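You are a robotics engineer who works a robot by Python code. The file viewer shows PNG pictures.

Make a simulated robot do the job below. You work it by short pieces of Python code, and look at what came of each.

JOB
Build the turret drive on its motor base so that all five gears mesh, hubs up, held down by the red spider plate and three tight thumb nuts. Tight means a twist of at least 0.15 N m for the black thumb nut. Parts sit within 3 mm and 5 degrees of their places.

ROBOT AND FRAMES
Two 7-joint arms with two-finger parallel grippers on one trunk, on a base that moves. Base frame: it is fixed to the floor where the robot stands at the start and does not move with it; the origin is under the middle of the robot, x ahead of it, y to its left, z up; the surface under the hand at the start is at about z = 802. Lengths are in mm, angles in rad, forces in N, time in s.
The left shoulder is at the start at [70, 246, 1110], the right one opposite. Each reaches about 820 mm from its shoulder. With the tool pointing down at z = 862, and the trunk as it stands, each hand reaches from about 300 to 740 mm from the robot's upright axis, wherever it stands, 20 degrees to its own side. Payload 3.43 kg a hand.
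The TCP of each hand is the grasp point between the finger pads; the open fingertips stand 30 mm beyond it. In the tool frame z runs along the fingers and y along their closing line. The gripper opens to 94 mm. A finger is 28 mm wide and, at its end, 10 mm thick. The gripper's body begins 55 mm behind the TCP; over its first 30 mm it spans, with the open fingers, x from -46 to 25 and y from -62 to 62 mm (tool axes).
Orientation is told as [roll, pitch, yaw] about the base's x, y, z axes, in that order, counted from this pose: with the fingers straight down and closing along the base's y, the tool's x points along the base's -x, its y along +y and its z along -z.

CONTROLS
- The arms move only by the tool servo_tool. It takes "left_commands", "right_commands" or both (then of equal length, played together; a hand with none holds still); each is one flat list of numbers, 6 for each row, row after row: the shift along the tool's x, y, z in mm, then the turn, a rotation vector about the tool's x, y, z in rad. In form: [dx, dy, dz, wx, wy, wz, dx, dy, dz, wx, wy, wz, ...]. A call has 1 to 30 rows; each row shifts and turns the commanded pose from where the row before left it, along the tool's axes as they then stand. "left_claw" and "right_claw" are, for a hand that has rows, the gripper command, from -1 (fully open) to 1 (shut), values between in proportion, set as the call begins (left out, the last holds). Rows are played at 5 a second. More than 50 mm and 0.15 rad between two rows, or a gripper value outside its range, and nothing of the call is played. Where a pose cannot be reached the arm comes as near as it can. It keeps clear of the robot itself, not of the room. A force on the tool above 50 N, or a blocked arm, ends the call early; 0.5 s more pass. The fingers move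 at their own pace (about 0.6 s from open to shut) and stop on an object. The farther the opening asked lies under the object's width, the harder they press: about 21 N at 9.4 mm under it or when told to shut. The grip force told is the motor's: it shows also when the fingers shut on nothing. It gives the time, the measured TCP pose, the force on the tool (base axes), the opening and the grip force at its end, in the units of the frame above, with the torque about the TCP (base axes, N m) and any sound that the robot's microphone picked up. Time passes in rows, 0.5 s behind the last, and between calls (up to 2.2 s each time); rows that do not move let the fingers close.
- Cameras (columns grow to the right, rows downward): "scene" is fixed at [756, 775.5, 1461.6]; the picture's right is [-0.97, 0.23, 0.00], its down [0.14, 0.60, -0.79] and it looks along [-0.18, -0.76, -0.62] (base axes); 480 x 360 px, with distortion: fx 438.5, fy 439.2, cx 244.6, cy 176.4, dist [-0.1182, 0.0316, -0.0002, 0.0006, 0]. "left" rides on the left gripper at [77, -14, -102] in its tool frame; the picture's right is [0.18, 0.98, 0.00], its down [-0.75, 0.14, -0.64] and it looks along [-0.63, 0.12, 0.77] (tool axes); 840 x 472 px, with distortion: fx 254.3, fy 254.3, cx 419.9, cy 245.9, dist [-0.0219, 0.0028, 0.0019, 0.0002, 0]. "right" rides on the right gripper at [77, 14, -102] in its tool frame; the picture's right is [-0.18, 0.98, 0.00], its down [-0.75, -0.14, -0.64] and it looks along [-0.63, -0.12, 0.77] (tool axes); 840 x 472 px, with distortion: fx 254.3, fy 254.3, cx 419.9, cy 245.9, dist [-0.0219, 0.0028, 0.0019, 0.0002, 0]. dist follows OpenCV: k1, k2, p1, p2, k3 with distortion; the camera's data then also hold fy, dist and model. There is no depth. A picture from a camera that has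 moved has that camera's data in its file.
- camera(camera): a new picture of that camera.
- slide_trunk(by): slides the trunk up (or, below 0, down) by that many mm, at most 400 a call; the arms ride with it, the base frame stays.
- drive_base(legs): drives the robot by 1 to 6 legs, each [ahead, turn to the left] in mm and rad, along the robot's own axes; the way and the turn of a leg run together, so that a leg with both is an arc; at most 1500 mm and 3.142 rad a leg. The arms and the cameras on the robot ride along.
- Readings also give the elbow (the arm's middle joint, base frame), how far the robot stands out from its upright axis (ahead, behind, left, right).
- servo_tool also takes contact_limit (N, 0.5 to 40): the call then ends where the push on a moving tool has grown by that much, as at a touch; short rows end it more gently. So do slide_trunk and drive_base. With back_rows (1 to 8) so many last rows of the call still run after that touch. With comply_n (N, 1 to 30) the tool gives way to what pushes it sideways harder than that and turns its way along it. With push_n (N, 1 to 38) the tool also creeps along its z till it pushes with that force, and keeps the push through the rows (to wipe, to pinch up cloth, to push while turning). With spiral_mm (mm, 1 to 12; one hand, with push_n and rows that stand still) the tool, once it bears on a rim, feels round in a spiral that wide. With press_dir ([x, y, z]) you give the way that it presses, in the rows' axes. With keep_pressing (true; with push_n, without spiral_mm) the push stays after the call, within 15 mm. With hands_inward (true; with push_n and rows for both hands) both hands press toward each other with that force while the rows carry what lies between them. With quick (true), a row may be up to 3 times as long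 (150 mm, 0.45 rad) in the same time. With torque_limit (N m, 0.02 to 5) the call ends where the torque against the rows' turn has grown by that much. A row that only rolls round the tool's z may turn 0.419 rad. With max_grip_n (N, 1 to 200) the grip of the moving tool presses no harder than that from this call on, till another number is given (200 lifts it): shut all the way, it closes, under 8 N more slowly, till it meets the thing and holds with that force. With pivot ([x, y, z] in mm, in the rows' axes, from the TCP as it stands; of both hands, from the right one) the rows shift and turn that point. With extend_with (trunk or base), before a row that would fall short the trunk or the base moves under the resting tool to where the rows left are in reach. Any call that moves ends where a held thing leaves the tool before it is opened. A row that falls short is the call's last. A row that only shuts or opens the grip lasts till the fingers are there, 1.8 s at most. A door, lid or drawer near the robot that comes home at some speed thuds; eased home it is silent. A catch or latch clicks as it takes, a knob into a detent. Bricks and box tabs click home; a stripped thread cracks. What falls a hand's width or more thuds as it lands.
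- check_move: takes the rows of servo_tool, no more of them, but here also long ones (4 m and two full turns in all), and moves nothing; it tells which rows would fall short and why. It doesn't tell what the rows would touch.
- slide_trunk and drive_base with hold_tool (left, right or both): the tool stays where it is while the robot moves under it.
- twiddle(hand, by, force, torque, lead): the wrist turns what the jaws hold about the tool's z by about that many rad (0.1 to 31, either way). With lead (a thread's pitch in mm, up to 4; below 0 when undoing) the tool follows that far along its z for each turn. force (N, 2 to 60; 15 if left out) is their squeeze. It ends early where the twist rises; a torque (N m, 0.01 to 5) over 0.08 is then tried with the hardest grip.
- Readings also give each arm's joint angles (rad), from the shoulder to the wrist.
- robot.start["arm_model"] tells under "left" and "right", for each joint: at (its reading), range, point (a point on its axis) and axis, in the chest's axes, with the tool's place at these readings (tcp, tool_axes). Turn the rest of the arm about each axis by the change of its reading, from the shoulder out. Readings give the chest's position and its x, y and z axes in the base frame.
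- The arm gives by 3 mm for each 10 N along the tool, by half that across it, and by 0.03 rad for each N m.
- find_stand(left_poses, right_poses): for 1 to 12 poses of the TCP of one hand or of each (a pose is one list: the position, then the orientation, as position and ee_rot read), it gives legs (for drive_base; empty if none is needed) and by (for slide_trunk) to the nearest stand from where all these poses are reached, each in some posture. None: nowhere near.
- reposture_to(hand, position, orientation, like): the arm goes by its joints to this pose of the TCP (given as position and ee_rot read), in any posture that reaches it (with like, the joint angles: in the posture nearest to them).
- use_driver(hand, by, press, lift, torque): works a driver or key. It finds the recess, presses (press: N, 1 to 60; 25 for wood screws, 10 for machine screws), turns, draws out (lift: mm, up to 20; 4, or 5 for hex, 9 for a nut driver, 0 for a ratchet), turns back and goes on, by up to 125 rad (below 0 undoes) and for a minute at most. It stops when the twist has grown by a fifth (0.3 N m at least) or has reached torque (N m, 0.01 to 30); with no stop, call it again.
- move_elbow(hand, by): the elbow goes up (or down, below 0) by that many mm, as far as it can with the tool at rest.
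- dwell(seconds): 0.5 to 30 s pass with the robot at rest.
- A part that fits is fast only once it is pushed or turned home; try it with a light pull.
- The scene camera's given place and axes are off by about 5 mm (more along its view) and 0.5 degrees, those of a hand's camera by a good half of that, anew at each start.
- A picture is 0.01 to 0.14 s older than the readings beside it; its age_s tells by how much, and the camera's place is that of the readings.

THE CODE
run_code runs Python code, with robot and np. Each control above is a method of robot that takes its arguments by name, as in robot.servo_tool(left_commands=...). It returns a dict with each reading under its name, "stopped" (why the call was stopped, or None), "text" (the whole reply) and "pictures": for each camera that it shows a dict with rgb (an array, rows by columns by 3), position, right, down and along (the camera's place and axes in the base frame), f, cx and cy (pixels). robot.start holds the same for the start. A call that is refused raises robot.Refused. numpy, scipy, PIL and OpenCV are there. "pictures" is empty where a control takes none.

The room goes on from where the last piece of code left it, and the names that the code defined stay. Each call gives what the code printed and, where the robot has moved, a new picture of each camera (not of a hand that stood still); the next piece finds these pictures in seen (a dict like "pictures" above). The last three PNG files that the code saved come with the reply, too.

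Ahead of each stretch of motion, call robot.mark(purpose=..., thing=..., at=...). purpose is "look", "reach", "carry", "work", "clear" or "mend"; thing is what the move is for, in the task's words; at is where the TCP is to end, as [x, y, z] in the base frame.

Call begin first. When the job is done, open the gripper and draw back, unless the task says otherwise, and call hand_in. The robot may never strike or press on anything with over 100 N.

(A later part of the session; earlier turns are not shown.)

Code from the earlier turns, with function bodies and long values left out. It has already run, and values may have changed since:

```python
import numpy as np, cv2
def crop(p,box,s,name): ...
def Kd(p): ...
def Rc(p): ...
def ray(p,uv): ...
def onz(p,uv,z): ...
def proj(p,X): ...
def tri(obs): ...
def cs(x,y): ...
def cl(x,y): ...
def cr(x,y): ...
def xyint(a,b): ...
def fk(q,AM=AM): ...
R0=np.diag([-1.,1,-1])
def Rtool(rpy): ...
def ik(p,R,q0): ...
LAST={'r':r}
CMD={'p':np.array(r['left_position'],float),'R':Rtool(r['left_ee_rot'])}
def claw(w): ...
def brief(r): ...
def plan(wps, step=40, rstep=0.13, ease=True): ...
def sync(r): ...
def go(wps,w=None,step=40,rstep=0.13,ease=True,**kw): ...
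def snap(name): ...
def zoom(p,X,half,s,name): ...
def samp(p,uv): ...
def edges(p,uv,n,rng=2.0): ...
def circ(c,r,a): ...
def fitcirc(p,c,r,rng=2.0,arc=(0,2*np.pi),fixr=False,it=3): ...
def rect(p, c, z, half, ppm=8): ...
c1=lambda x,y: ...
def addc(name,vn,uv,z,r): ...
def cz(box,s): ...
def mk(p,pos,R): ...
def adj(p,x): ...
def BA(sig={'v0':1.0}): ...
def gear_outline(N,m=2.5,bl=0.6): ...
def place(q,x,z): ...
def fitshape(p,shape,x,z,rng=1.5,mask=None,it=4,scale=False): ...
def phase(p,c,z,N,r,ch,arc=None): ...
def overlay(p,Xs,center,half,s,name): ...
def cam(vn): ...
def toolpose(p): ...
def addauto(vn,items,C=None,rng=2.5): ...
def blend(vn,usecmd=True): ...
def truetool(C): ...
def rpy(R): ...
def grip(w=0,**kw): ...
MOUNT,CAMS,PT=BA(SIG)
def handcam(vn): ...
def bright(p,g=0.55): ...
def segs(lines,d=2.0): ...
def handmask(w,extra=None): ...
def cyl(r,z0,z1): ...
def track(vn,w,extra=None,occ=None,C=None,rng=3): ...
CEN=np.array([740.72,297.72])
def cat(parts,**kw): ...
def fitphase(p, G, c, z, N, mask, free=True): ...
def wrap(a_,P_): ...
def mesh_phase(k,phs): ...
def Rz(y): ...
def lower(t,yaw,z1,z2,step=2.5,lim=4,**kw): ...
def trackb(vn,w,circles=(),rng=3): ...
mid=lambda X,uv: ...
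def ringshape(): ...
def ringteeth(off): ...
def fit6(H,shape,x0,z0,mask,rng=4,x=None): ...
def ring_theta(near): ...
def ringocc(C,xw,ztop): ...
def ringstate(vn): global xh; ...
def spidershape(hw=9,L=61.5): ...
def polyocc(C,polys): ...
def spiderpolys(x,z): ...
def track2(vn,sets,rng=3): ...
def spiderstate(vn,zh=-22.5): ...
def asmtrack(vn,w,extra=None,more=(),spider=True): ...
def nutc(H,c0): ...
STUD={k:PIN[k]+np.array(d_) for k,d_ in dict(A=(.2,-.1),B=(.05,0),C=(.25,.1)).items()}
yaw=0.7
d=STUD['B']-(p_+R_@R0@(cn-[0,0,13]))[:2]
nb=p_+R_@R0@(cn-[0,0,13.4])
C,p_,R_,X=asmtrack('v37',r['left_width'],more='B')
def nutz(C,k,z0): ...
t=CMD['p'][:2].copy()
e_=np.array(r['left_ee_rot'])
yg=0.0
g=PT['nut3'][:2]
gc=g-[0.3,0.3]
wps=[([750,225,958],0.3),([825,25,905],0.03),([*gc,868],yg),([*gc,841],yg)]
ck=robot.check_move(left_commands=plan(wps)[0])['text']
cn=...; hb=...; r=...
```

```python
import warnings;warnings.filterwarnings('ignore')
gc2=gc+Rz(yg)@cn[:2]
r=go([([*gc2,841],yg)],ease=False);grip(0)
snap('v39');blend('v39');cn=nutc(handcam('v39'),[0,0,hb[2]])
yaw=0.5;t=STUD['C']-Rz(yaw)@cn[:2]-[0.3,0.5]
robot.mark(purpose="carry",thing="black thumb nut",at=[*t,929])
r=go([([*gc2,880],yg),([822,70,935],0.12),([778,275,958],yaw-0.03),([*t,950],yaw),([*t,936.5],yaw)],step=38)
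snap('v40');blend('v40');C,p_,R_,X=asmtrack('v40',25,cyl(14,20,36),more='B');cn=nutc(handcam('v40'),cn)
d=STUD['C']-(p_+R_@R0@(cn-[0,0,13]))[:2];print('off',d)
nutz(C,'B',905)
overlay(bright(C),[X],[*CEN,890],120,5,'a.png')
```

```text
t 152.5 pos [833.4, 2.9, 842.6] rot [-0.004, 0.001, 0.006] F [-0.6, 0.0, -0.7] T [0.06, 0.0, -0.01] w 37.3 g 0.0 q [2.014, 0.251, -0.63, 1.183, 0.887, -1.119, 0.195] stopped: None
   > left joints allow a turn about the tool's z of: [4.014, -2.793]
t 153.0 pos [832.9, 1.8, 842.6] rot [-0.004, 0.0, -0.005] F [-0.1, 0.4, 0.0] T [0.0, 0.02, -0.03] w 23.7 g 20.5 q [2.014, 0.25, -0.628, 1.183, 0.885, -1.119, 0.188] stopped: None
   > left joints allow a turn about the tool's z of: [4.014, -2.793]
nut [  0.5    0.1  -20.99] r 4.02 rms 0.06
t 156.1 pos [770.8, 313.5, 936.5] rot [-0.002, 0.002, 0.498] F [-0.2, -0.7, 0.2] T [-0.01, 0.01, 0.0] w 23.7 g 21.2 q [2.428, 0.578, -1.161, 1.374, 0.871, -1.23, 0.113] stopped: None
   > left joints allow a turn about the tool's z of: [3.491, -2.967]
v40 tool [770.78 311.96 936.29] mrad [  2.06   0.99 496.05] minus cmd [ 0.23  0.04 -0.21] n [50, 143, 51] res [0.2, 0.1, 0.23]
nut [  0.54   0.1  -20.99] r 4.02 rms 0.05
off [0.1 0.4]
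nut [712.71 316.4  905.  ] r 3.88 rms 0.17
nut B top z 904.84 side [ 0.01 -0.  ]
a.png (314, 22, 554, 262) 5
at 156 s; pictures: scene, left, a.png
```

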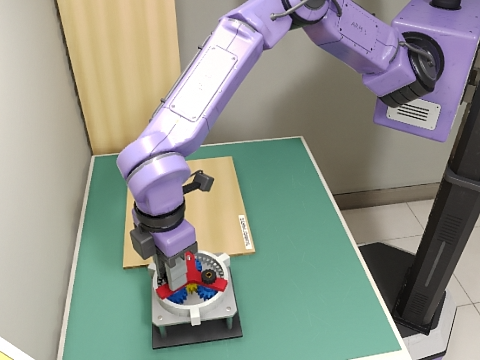

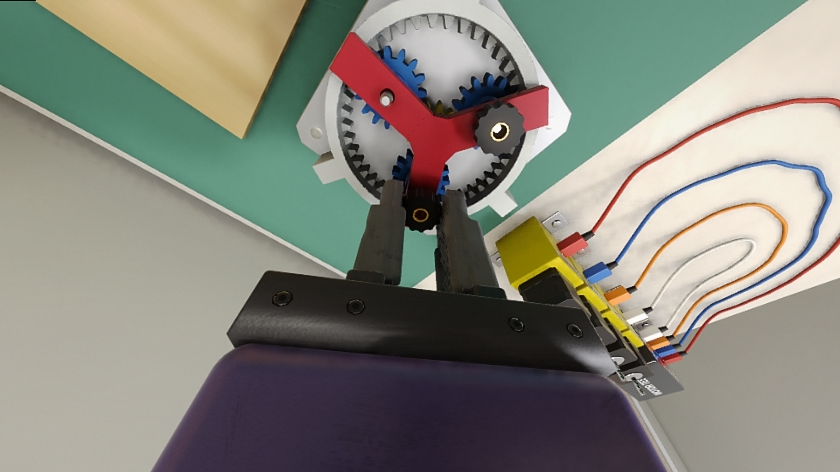

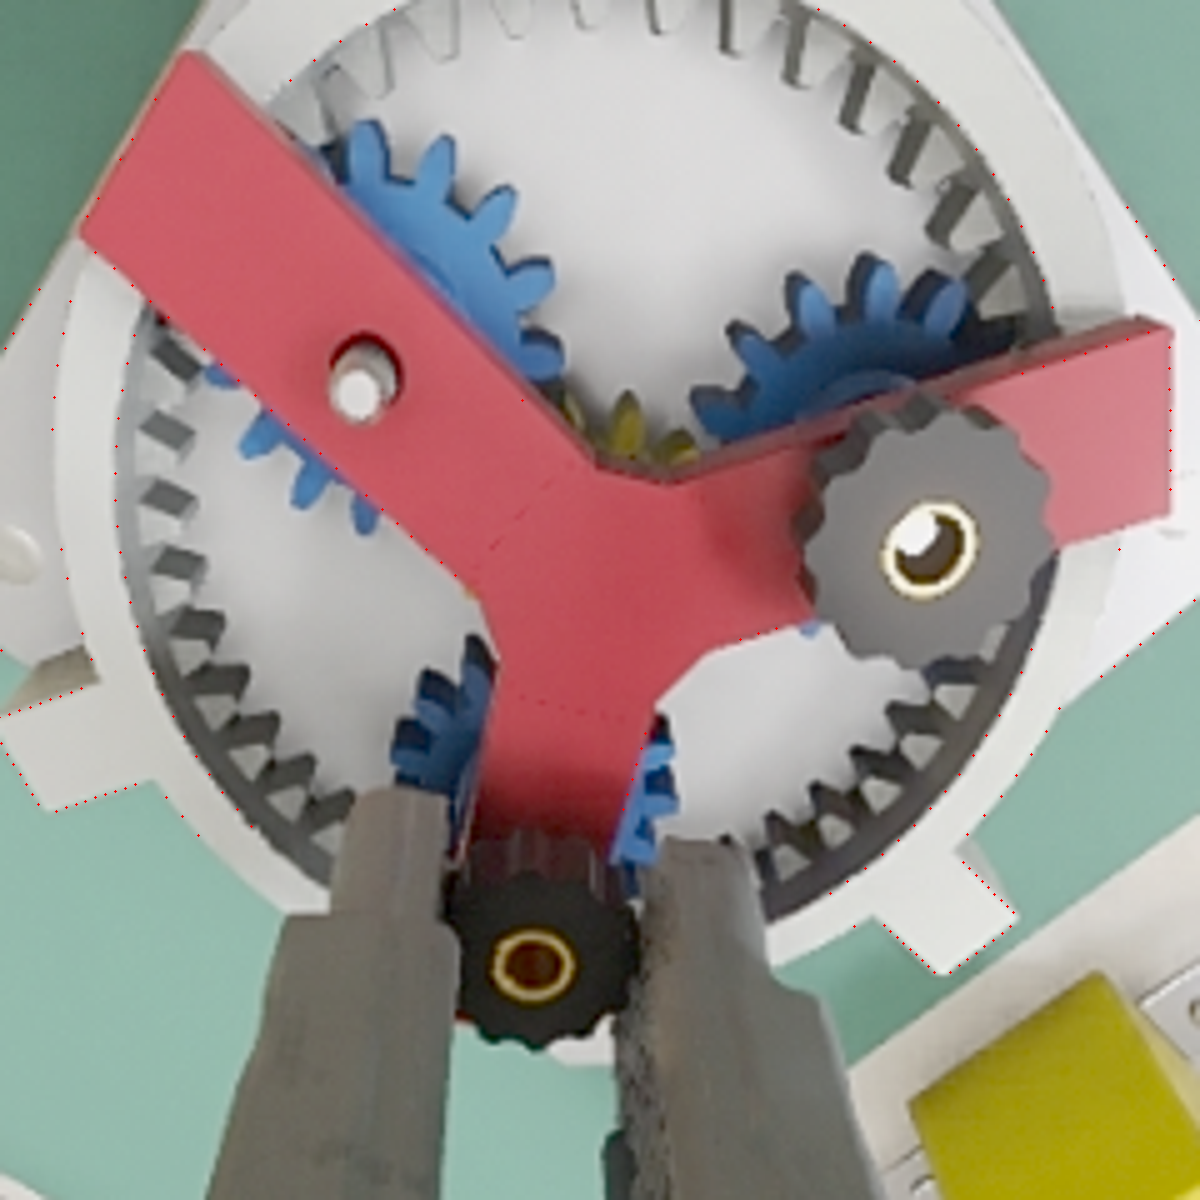

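```python
t=t+d
r=lower(t,yaw,934.5,927,step=1.5,lim=4)
snap('v41');blend('v41',False);C,p_,R_,X=asmtrack('v41',25,cyl(14,20,36),more='B');cn=nutc(handcam('v41'),cn)
nb=p_+R_@R0@(cn-[0,0,13.4]);print('nut bottom',nb,nb[:2]-STUD['C'])
if nb[2]<896 and np.linalg.norm(nb[:2]-STUD['C'])<1.2:
    robot.mark(purpose="work",thing="black thumb nut",at=[*STUD['C'],926])
    r=robot.twiddle(hand='left',by=31,force=15,torque=0.26,lead=1.0);LAST['r']=r;brief(r);sync(r)
    snap('v42');blend('v42',False);C,p_,R_,X=asmtrack('v42',r['left_width'],more='BC')
    nutz(C,'C',905);nutz(C,'B',905)
    overlay(bright(C),[X],[*CEN,890],120,5,'a.png')
```

```text
t 157.8 pos [770.3, 312.6, 931.1] rot [-0.002, 0.002, 0.498] F [-0.3, -0.5, 3.0] T [-0.06, 0.02, -0.01] w 23.6 g 20.7 q [2.417, 0.59, -1.15, 1.37, 0.869, -1.216, 0.108] stopped: None
   > left joints allow a turn about the tool's z of: [3.491, -2.967]
v41 tool [770.77 312.21 929.83] mrad [  1.06   0.97 495.7 ] minus cmd [ 0.12 -0.11  2.83] n [53, 136, 51] res [0.19, 0.11, 0.27]
nut [  0.32   0.09 -20.99] r 4.03 rms 0.07
nut bottom [770.97 312.45 895.44] [-0.27 -0.29]
t 226.7 pos [772.0, 312.9, 925.3] rot [-0.002, -0.003, 1.522] F [0.5, -0.5, 0.5] T [-0.01, 0.02, 0.02] w 37.7 g 0.1 q [2.356, 0.571, -1.168, 1.377, 0.956, -1.227, 1.094] stopped: the twist at the wrist rose to the torque asked for
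   > fingers rolled: 26.145
   > strokes: 12
   > stopped: the twist at the wrist rose to the torque asked for
v42 tool [771.4  312.14 924.74] mrad [  -3.71    3.62 1520.69] minus cmd [-0.6  -0.76 -0.56] n [75, 175, 38] res [0.17, 0.12, 0.23]
nut [770.97 312.66 905.  ] r 4.0 rms 0.03
nut C top z 904.93 side [-0.27 -0.04]
nut [712.83 316.28 905.  ] r 4.02 rms 0.07
nut B top z 904.74 side [-0.02 -0.02]
a.png (355, 67, 595, 307) 5
at 227 s; pictures: scene, left, a.png
```

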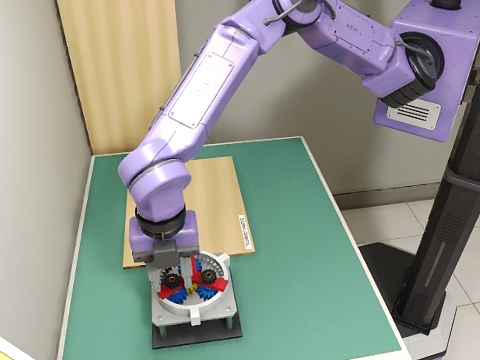

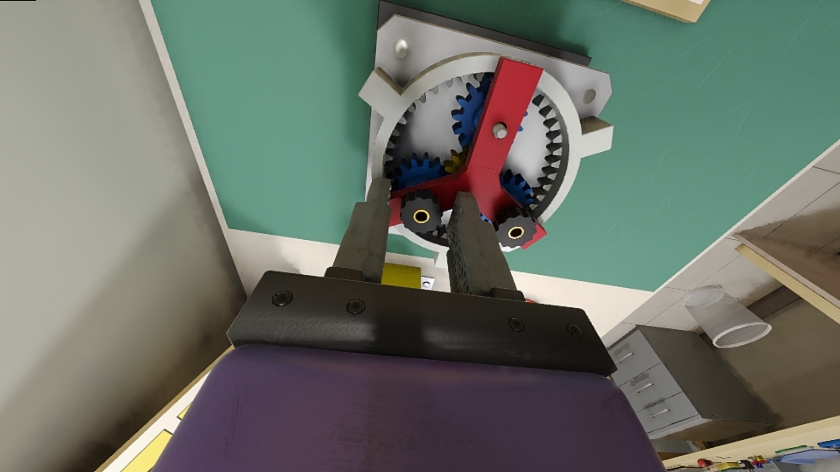

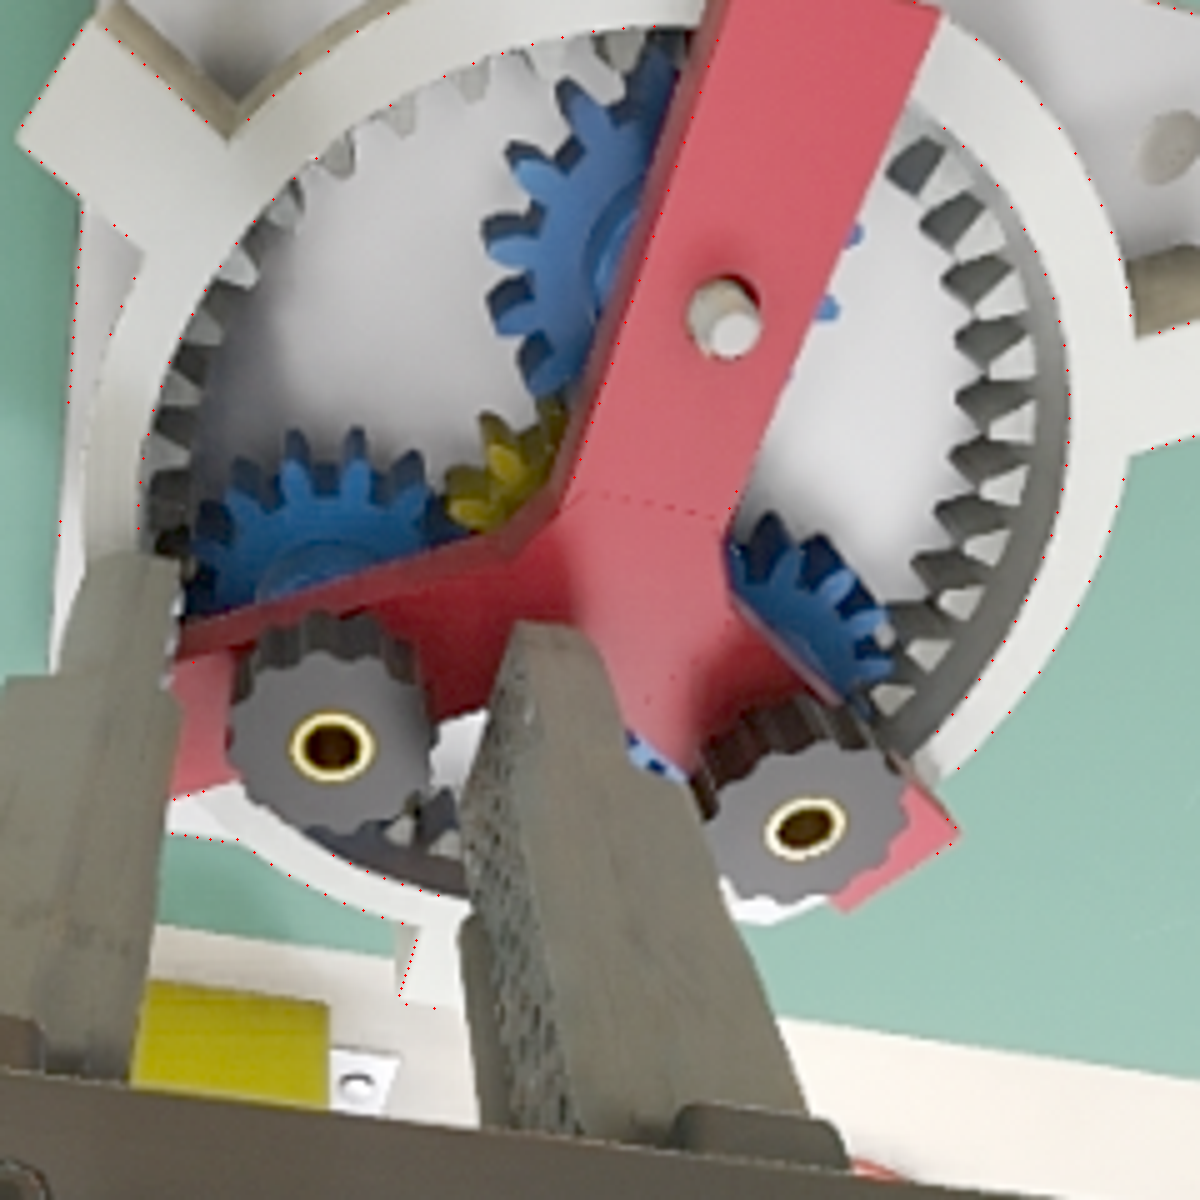

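```python
y0=rpy(R_)[2];CMD['p']=p_-[0.3,0.3,0.5];CMD['R']=Rtool([0,0,y0]);t=CMD['p'][:2].copy()
robot.mark(purpose="clear",thing="black thumb nut",at=[*t,955])
r=go([([*t,955],y0)],step=25)
e_=np.array(r['left_ee_rot']);
if np.abs(e_[:2]).max()>0.005: CMD['R']=Rtool(e_);print('resync',e_)
yg=0.0;g=PT['nut2'][:2];gc=g-[-0.3,0.6]
wps=[([778,220,960],1.2),([822,-85,905],0.08),([*gc,868],yg),([*gc,841],yg)]
ck=robot.check_move(left_commands=plan(wps)[0])['text'];print(ck)
if ck.startswith('every'):
    robot.mark(purpose="reach",thing="black thumb nut",at=[*g,841.5])
    r=go(wps,step=38)
    snap('v43');blend('v43');Cb,pb,Rb=trackb('v43',38);hb=R0@Rb.T@(PT['nut2']-pb);print(hb)
    cn=nutc(handcam('v43'),hb)
```

```text
t 227.8 pos [770.5, 311.8, 955.0] rot [0.0, -0.003, 1.524] F [-0.1, 0.2, 0.9] T [0.0, 0.0, -0.02] w 37.7 g 0.1 q [2.407, 0.536, -1.208, 1.375, 0.948, -1.29, 1.131] stopped: None
   > left joints allow a turn about the tool's z of: [4.538, -1.92]
every row is in reach
t 231.2 pos [828.9, -109.9, 842.4] rot [0.004, 0.001, 0.001] F [0.4, 0.0, 0.4] T [-0.02, 0.03, 0.01] w 37.7 g 0.1 q [1.929, 0.154, -0.483, 0.984, 0.798, -1.204, 0.513] stopped: None
   > left joints allow a turn about the tool's z of: [4.014, -2.618]
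v43 tool [ 827.82 -110.96  842.24] mrad [ 2.83 -0.16  2.24] n 90 res px 0.1
[ -1.04   0.13 -21.4 ]
nut [ -0.06   0.24 -21.4 ] r 4.0 rms 0.07
at 231 s; pictures: scene, left
```

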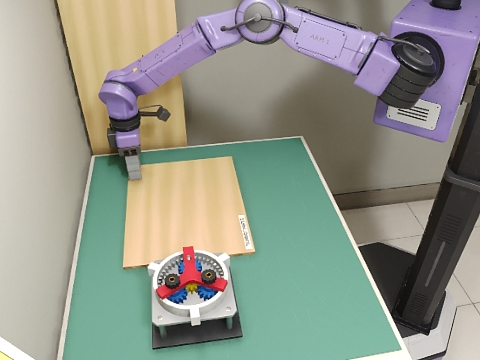

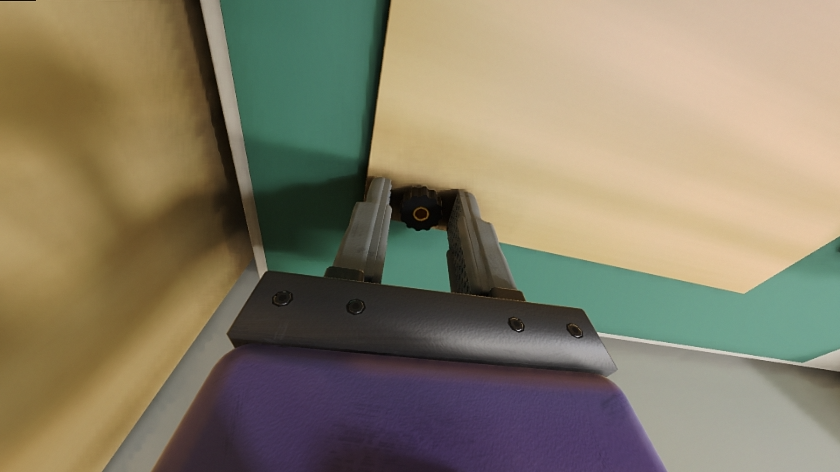

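```python
grip(0)
snap('v44');blend('v44');cn=nutc(handcam('v44'),[0,0,hb[2]])
yaw=0.3;t=STUD['A']-Rz(yaw)@cn[:2]-[0.3,0.2]
robot.mark(purpose="carry",thing="black thumb nut",at=[*t,929])
r=go([([*gc,880],yg),([812,-45,930],0.06),([747,225,956],yaw-0.02),([*t,950],yaw),([*t,936.5],yaw)],step=40)
snap('v45');blend('v45');C,p_,R_,X=asmtrack('v45',25,cyl(14,20,36),more='BC');cn=nutc(handcam('v45'),cn)
d=STUD['A']-(p_+R_@R0@(cn-[0,0,13]))[:2];print('off',d)
nutz(C,'B',905)
overlay(bright(C),[X],[*CEN,890],120,5,'a.png')
```

```text
t 231.8 pos [828.9, -109.9, 842.0] rot [0.004, 0.001, 0.001] F [-0.1, 0.8, 0.5] T [0.04, -0.01, -0.03] w 24.1 g 21.0 q [1.929, 0.154, -0.483, 0.984, 0.798, -1.204, 0.513] stopped: None
   > left joints allow a turn about the tool's z of: [4.014, -2.618]
nut [  0.42   0.29 -21.4 ] r 4.08 rms 0.06
t 235.1 pos [737.6, 266.3, 938.0] rot [-0.001, -0.007, 0.298] F [0.5, 0.3, -0.3] T [0.01, 0.01, -0.03] w 24.1 g 21.3 q [2.594, 0.45, -1.094, 1.639, 0.665, -1.045, -0.035] stopped: None
   > left joints allow a turn about the tool's z of: [3.316, -3.142]
v45 tool [736.99 265.17 937.65] mrad [  3.26  -8.97 298.15] minus cmd [-1.1   1.82  1.15] n [110, 125, 25] res [0.1, 0.1, 0.4]
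nut [  0.46   0.31 -21.4 ] r 4.08 rms 0.05
off [ 1.1  -1.85]
nut [712.59 316.27 905.  ] r 4.0 rms 0.16
nut B top z 904.69 side [-0.01  0.01]
a.png (339, 94, 579, 334) 5
at 235 s; pictures: scene, left, a.png
```

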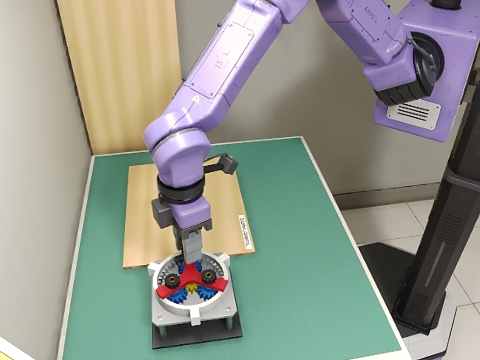

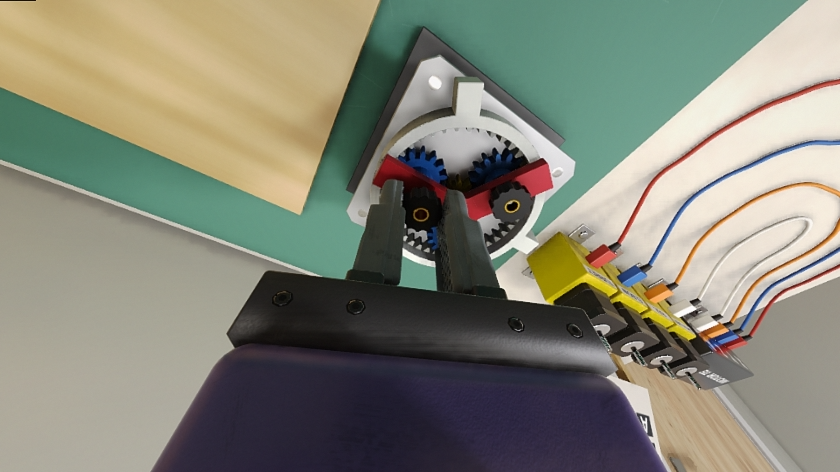

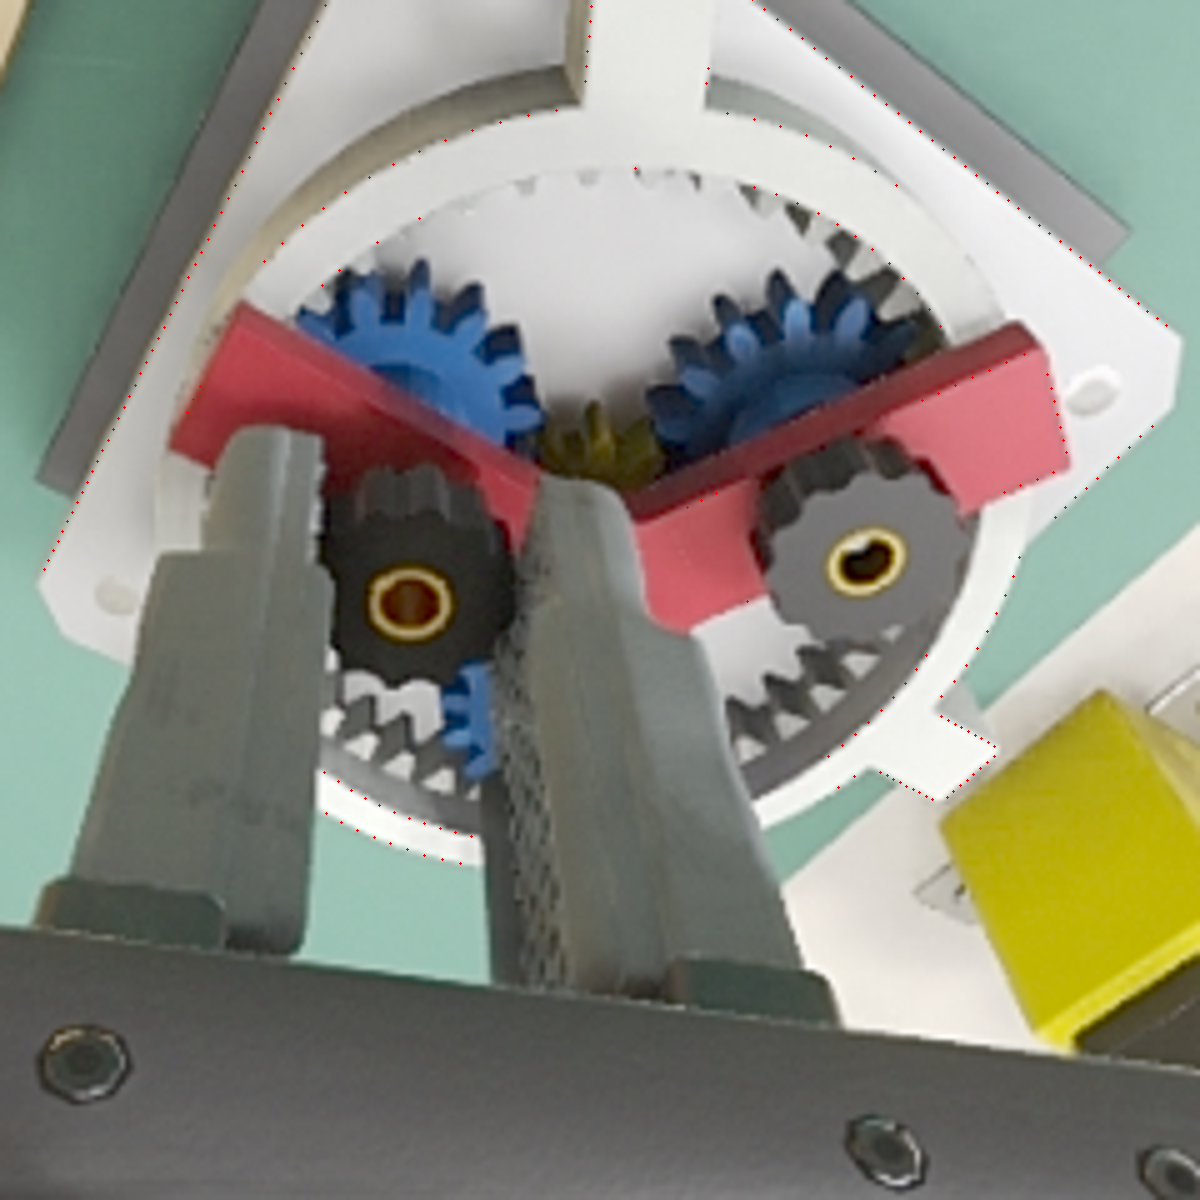

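```python
CMD['R']=Rtool([0.001,-0.004,yaw])
t=t+d
r=go([([*t,933.3],yaw)],ease=False)
snap('v46');blend('v46');C,p_,R_,X=asmtrack('v46',25,cyl(14,20,36),more='BC')
d=STUD['A']-(p_+R_@R0@(cn-[0,0,13]))[:2];print('off',d);t=t+d
r=lower(t,yaw,932.5,926.5,step=1.4,lim=4)
snap('v47');blend('v47',False);C,p_,R_,X=asmtrack('v47',25,cyl(14,20,36),more='BC');cn=nutc(handcam('v47'),cn)
nb=p_+R_@R0@(cn-[0,0,13.4]);print('nut bottom',nb,nb[:2]-STUD['A'])
if nb[2]<896 and np.linalg.norm(nb[:2]-STUD['A'])<1.2:
    robot.mark(purpose="work",thing="black thumb nut",at=[*STUD['A'],926])
    r=robot.twiddle(hand='left',by=31,force=15,torque=0.26,lead=1.0);LAST['r']=r;brief(r);sync(r)
    snap('v48');blend('v48',False);C,p_,R_,X=asmtrack('v48',r['left_width'],more='ABC')
    nutz(C,'A',905)
    overlay(bright(C),[X],[*CEN,890],120,5,'a.png')
```

```text
t 235.9 pos [739.4, 262.5, 934.4] rot [-0.001, 0.002, 0.299] F [-0.6, -0.1, 0.3] T [-0.02, -0.02, 0.0] w 24.1 g 21.0 q [2.583, 0.459, -1.084, 1.63, 0.667, -1.051, -0.026] stopped: None
   > left joints allow a turn about the tool's z of: [3.316, -3.142]
v46 tool [738.74 263.02 932.95] mrad [  0.82   0.96 299.55] minus cmd [-0.46  1.53 -0.35] n [106, 135, 25] res [0.12, 0.1, 0.29]
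off [-0.34  0.48]
t 237.4 pos [739.3, 262.4, 932.8] rot [0.001, 0.0, 0.299] F [0.1, 1.1, -0.2] T [0.02, 0.02, 0.0] w 24.1 g 21.2 q [2.58, 0.461, -1.079, 1.63, 0.665, -1.044, -0.026] stopped: stopped in row 5 (left hand): the force on the tool changed by as much as was asked; the commanded pose now lies on the row's line, as far along as the tool got
   > left joints allow a turn about the tool's z of: [3.316, -3.142]
   > stopped in row 5 (left hand): the force on the tool changed by as much as was asked; the commanded pose now lies on the row's line, as far along as the tool got
v47 tool [738.52 262.36 931.27] mrad [  2.27   0.17 299.6 ] minus cmd [-0.34  0.39 -0.93] n [105, 134, 23] res [0.1, 0.14, 0.31]
nut [  0.46   0.3  -21.4 ] r 4.09 rms 0.05
nut bottom [738.84 262.86 896.47] [ 0.12 -1.08]
at 237 s; pictures: scene, left
```

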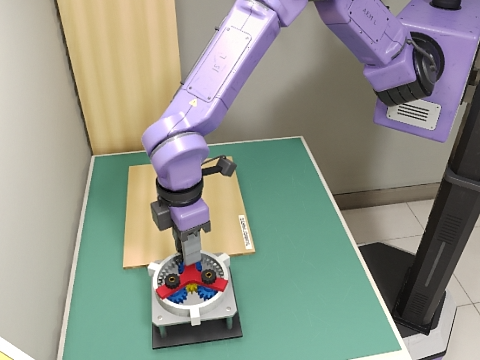

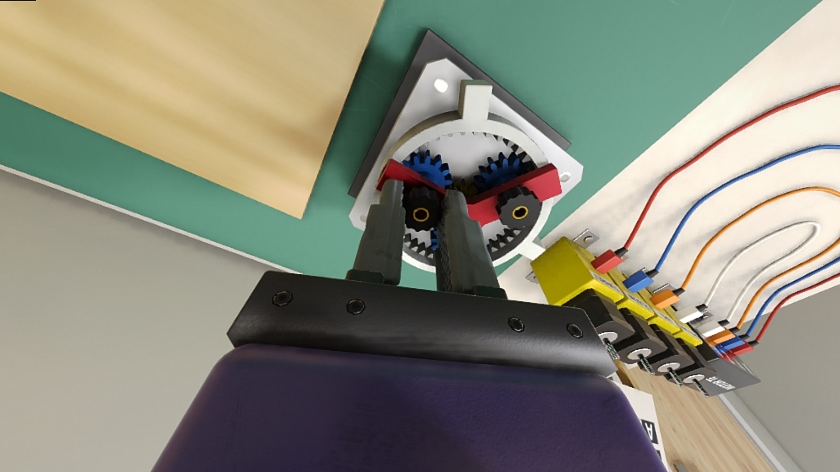

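```python
t=t+(STUD['A']-nb[:2]);CMD['p'][2]=931.0
r=lower(t,yaw,930.8,926.5,step=1.1,lim=4)
snap('v47b');blend('v47b',False);C,p_,R_,X=asmtrack('v47b',25,cyl(14,20,36),more='BC');cn=nutc(handcam('v47b'),cn)
nb=p_+R_@R0@(cn-[0,0,13.4]);print('nut bottom',nb,nb[:2]-STUD['A'])
if nb[2]<896 and np.linalg.norm(nb[:2]-STUD['A'])<0.9:
    robot.mark(purpose="work",thing="black thumb nut",at=[*STUD['A'],926])
    r=robot.twiddle(hand='left',by=31,force=15,torque=0.26,lead=1.0);LAST['r']=r;brief(r);sync(r)
    snap('v48');blend('v48',False);C,p_,R_,X=asmtrack('v48',r['left_width'],more='ABC')
    nutz(C,'A',905)
    overlay(bright(C),[X],[*CEN,890],120,5,'a.png')
```

```text
t 238.9 pos [739.2, 264.0, 928.8] rot [0.001, 0.0, 0.299] F [-0.4, 0.4, 0.1] T [0.06, -0.03, -0.02] w 24.1 g 21.1 q [2.576, 0.468, -1.079, 1.628, 0.663, -1.038, -0.031] stopped: stopped in row 5 (left hand): the force on the tool changed by as much as was asked; the commanded pose now lies on the row's line, as far along as the tool got
   > left joints allow a turn about the tool's z of: [3.316, -3.142]
   > stopped in row 5 (left hand): the force on the tool changed by as much as was asked; the commanded pose now lies on the row's line, as far along as the tool got
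v47b tool [738.71 263.97 928.91] mrad [  2.69  -1.16 302.33] minus cmd [-0.03  0.92  0.71] n [103, 133, 21] res [0.2, 0.1, 0.4]
nut [  0.66   0.26 -21.4 ] r 4.06 rms 0.06
nut bottom [739.27 264.51 894.12] [0.56 0.57]
t 301.9 pos [739.9, 264.0, 925.0] rot [0.0, 0.001, 0.129] F [-0.1, 0.2, -0.1] T [-0.01, -0.01, -0.02] w 38.7 g 0.1 q [2.522, 0.454, -1.091, 1.627, 0.744, -1.049, -0.244] stopped: the twist at the wrist rose to the torque asked for
   > fingers rolled: 25.168
   > strokes: 11
   > stopped: the twist at the wrist rose to the torque asked for
v48 tool [739.2  264.06 924.47] mrad [ -0.14   0.91 131.75] minus cmd [-0.7   0.06 -0.53] n [87, 161, 11] res [0.1, 0.14, 0.17]
nut [738.52 264.2  905.  ] r 4.02 rms 0.05
nut A top z 904.85 side [-0.1   0.29]
a.png (349, 98, 589, 338) 5
at 302 s; pictures: scene, left, a.png
```

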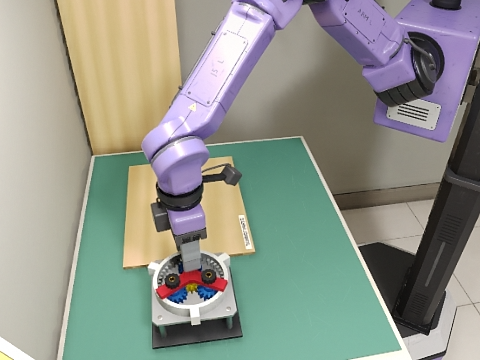

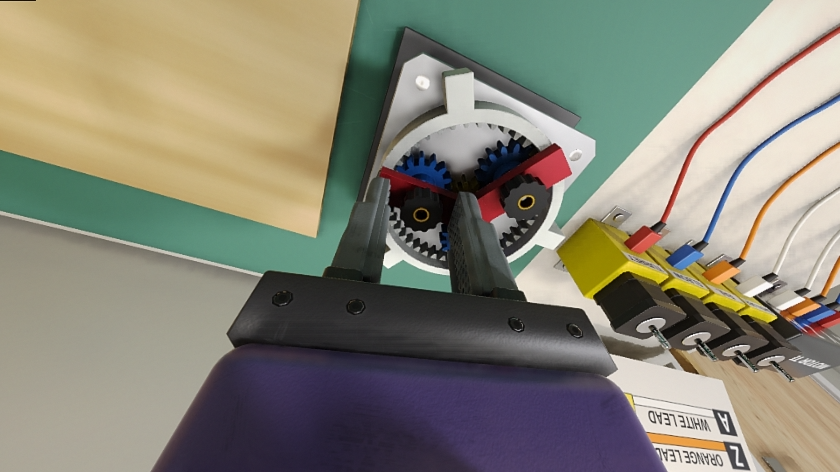

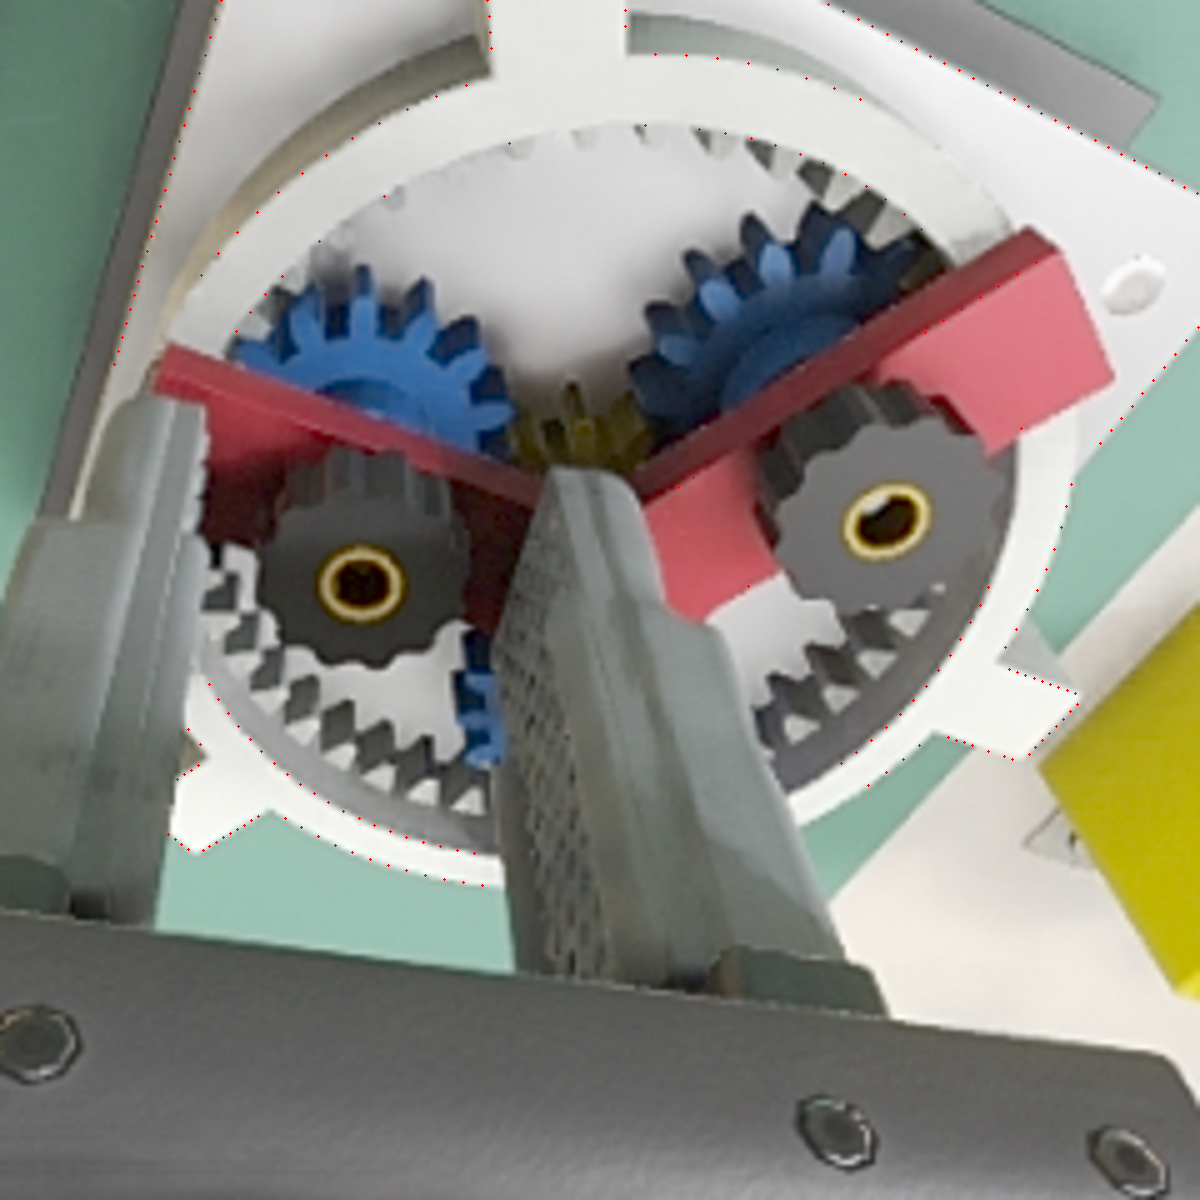

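```python
y0=rpy(R_)[2];CMD['p']=p_.copy();CMD['R']=Rtool([0,0,y0]);t=CMD['p'][:2].copy()
robot.mark(purpose="clear",thing="black thumb nut",at=[700,270,1040])
r=go([([*t,955],y0)],step=25)
r=go([([700,270,1040],y0)],w=94,step=35)
snap('v49');blend('v49');C,p_,R_,X=asmtrack('v49',94,more='ABC')
for k in 'ABC': nutz(C,k,905)
zoom(C,[*CEN,885],85,7,'a.png')
s_=robot.camera(camera='scene')['pictures']['scene'];crop(s_,(135,225,255,355),8,'b.png')
```

```text
t 303.0 pos [739.0, 265.3, 953.9] rot [0.0, 0.001, 0.131] F [-0.3, 1.3, -0.1] T [0.01, 0.0, 0.0] w 38.7 g 0.1 q [2.566, 0.414, -1.124, 1.618, 0.74, -1.124, -0.204] stopped: None
   > left joints allow a turn about the tool's z of: [3.142, -3.316]
t 304.3 pos [700.7, 269.2, 1038.8] rot [0.0, 0.0, 0.129] F [1.0, -0.5, 0.8] T [0.0, -0.05, 0.0] w 93.9 g 0.1 q [2.717, 0.232, -1.253, 1.712, 0.737, -1.302, -0.166] stopped: None
   > left joints allow a turn about the tool's z of: [2.967, -3.316]
v49 tool [ 700.26  269.26 1038.96] mrad [ -0.11  -1.67 132.72] minus cmd [ 0.26 -0.74 -1.04] n [123, 206, 52] res [0.1, 0.1, 0.23]
nut [738.85 264.39 905.  ] r 3.99 rms 0.21
nut A top z 905.44 side [-0.07  0.41]
nut [712.94 316.68 905.  ] r 3.86 rms 0.22
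nut B top z 905.64 side [-0.01  0.01]
nut [770.92 312.92 905.  ] r 4.04 rms 0.12
nut C top z 904.69 side [-0.13  0.27]
a.png box (348, 98, 518, 268) scale 7
at 304 s; pictures: scene, left, a.png, b.png
```

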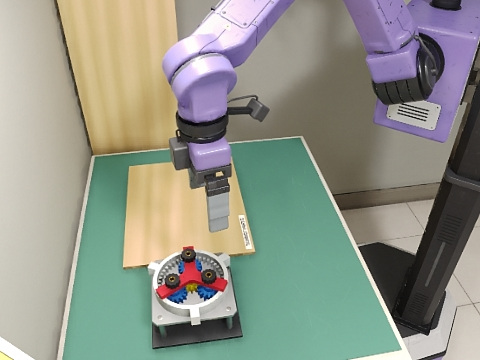

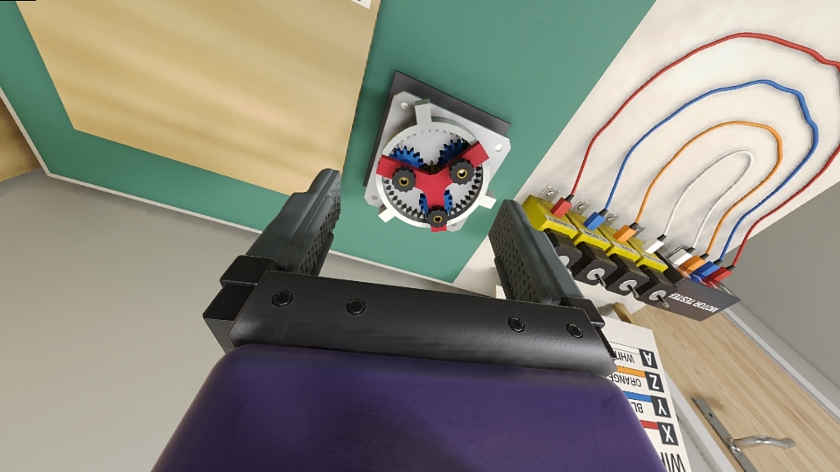

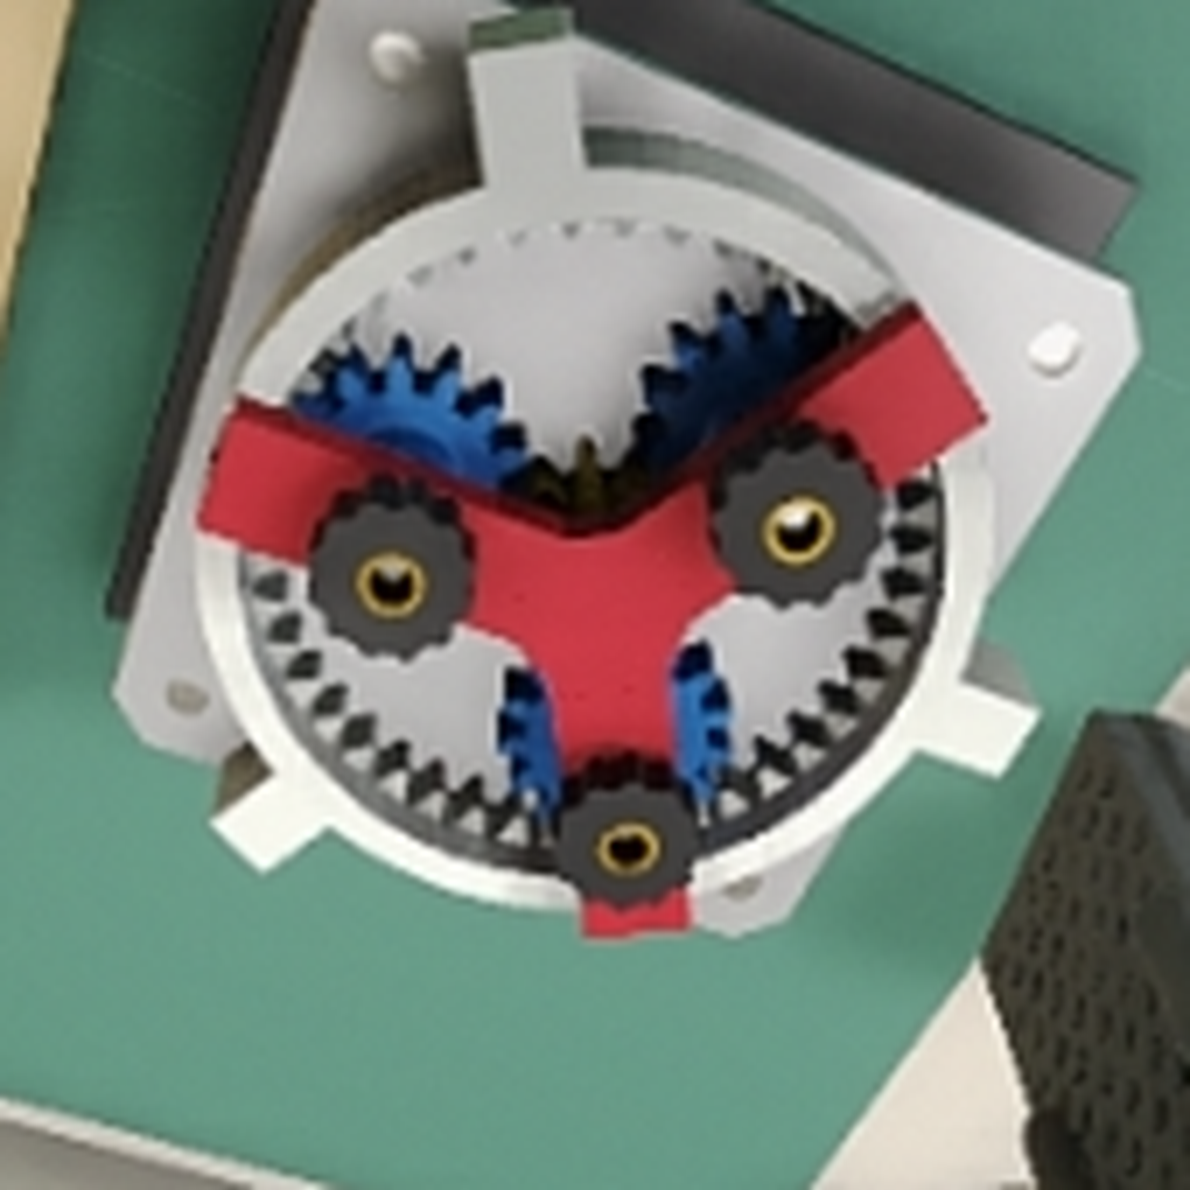

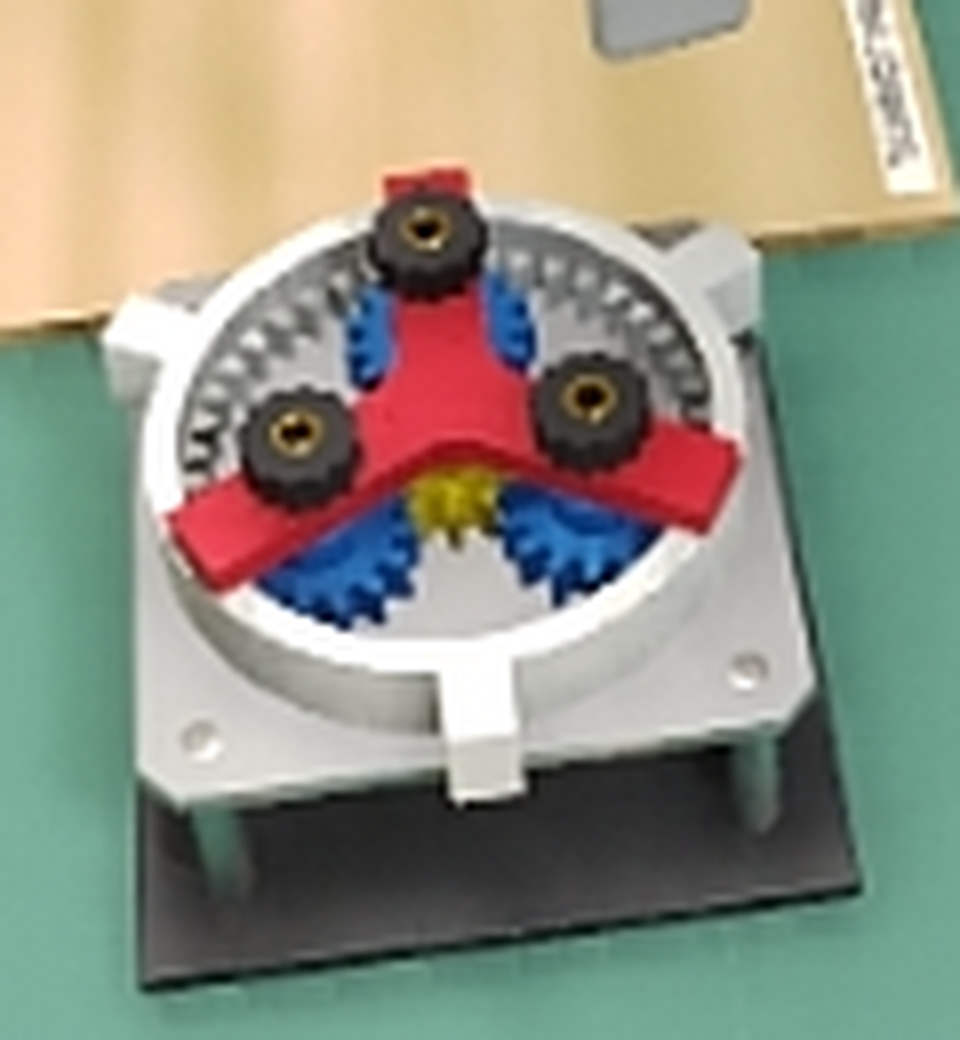

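Request:
hand_in()

```text
Handed in.
```

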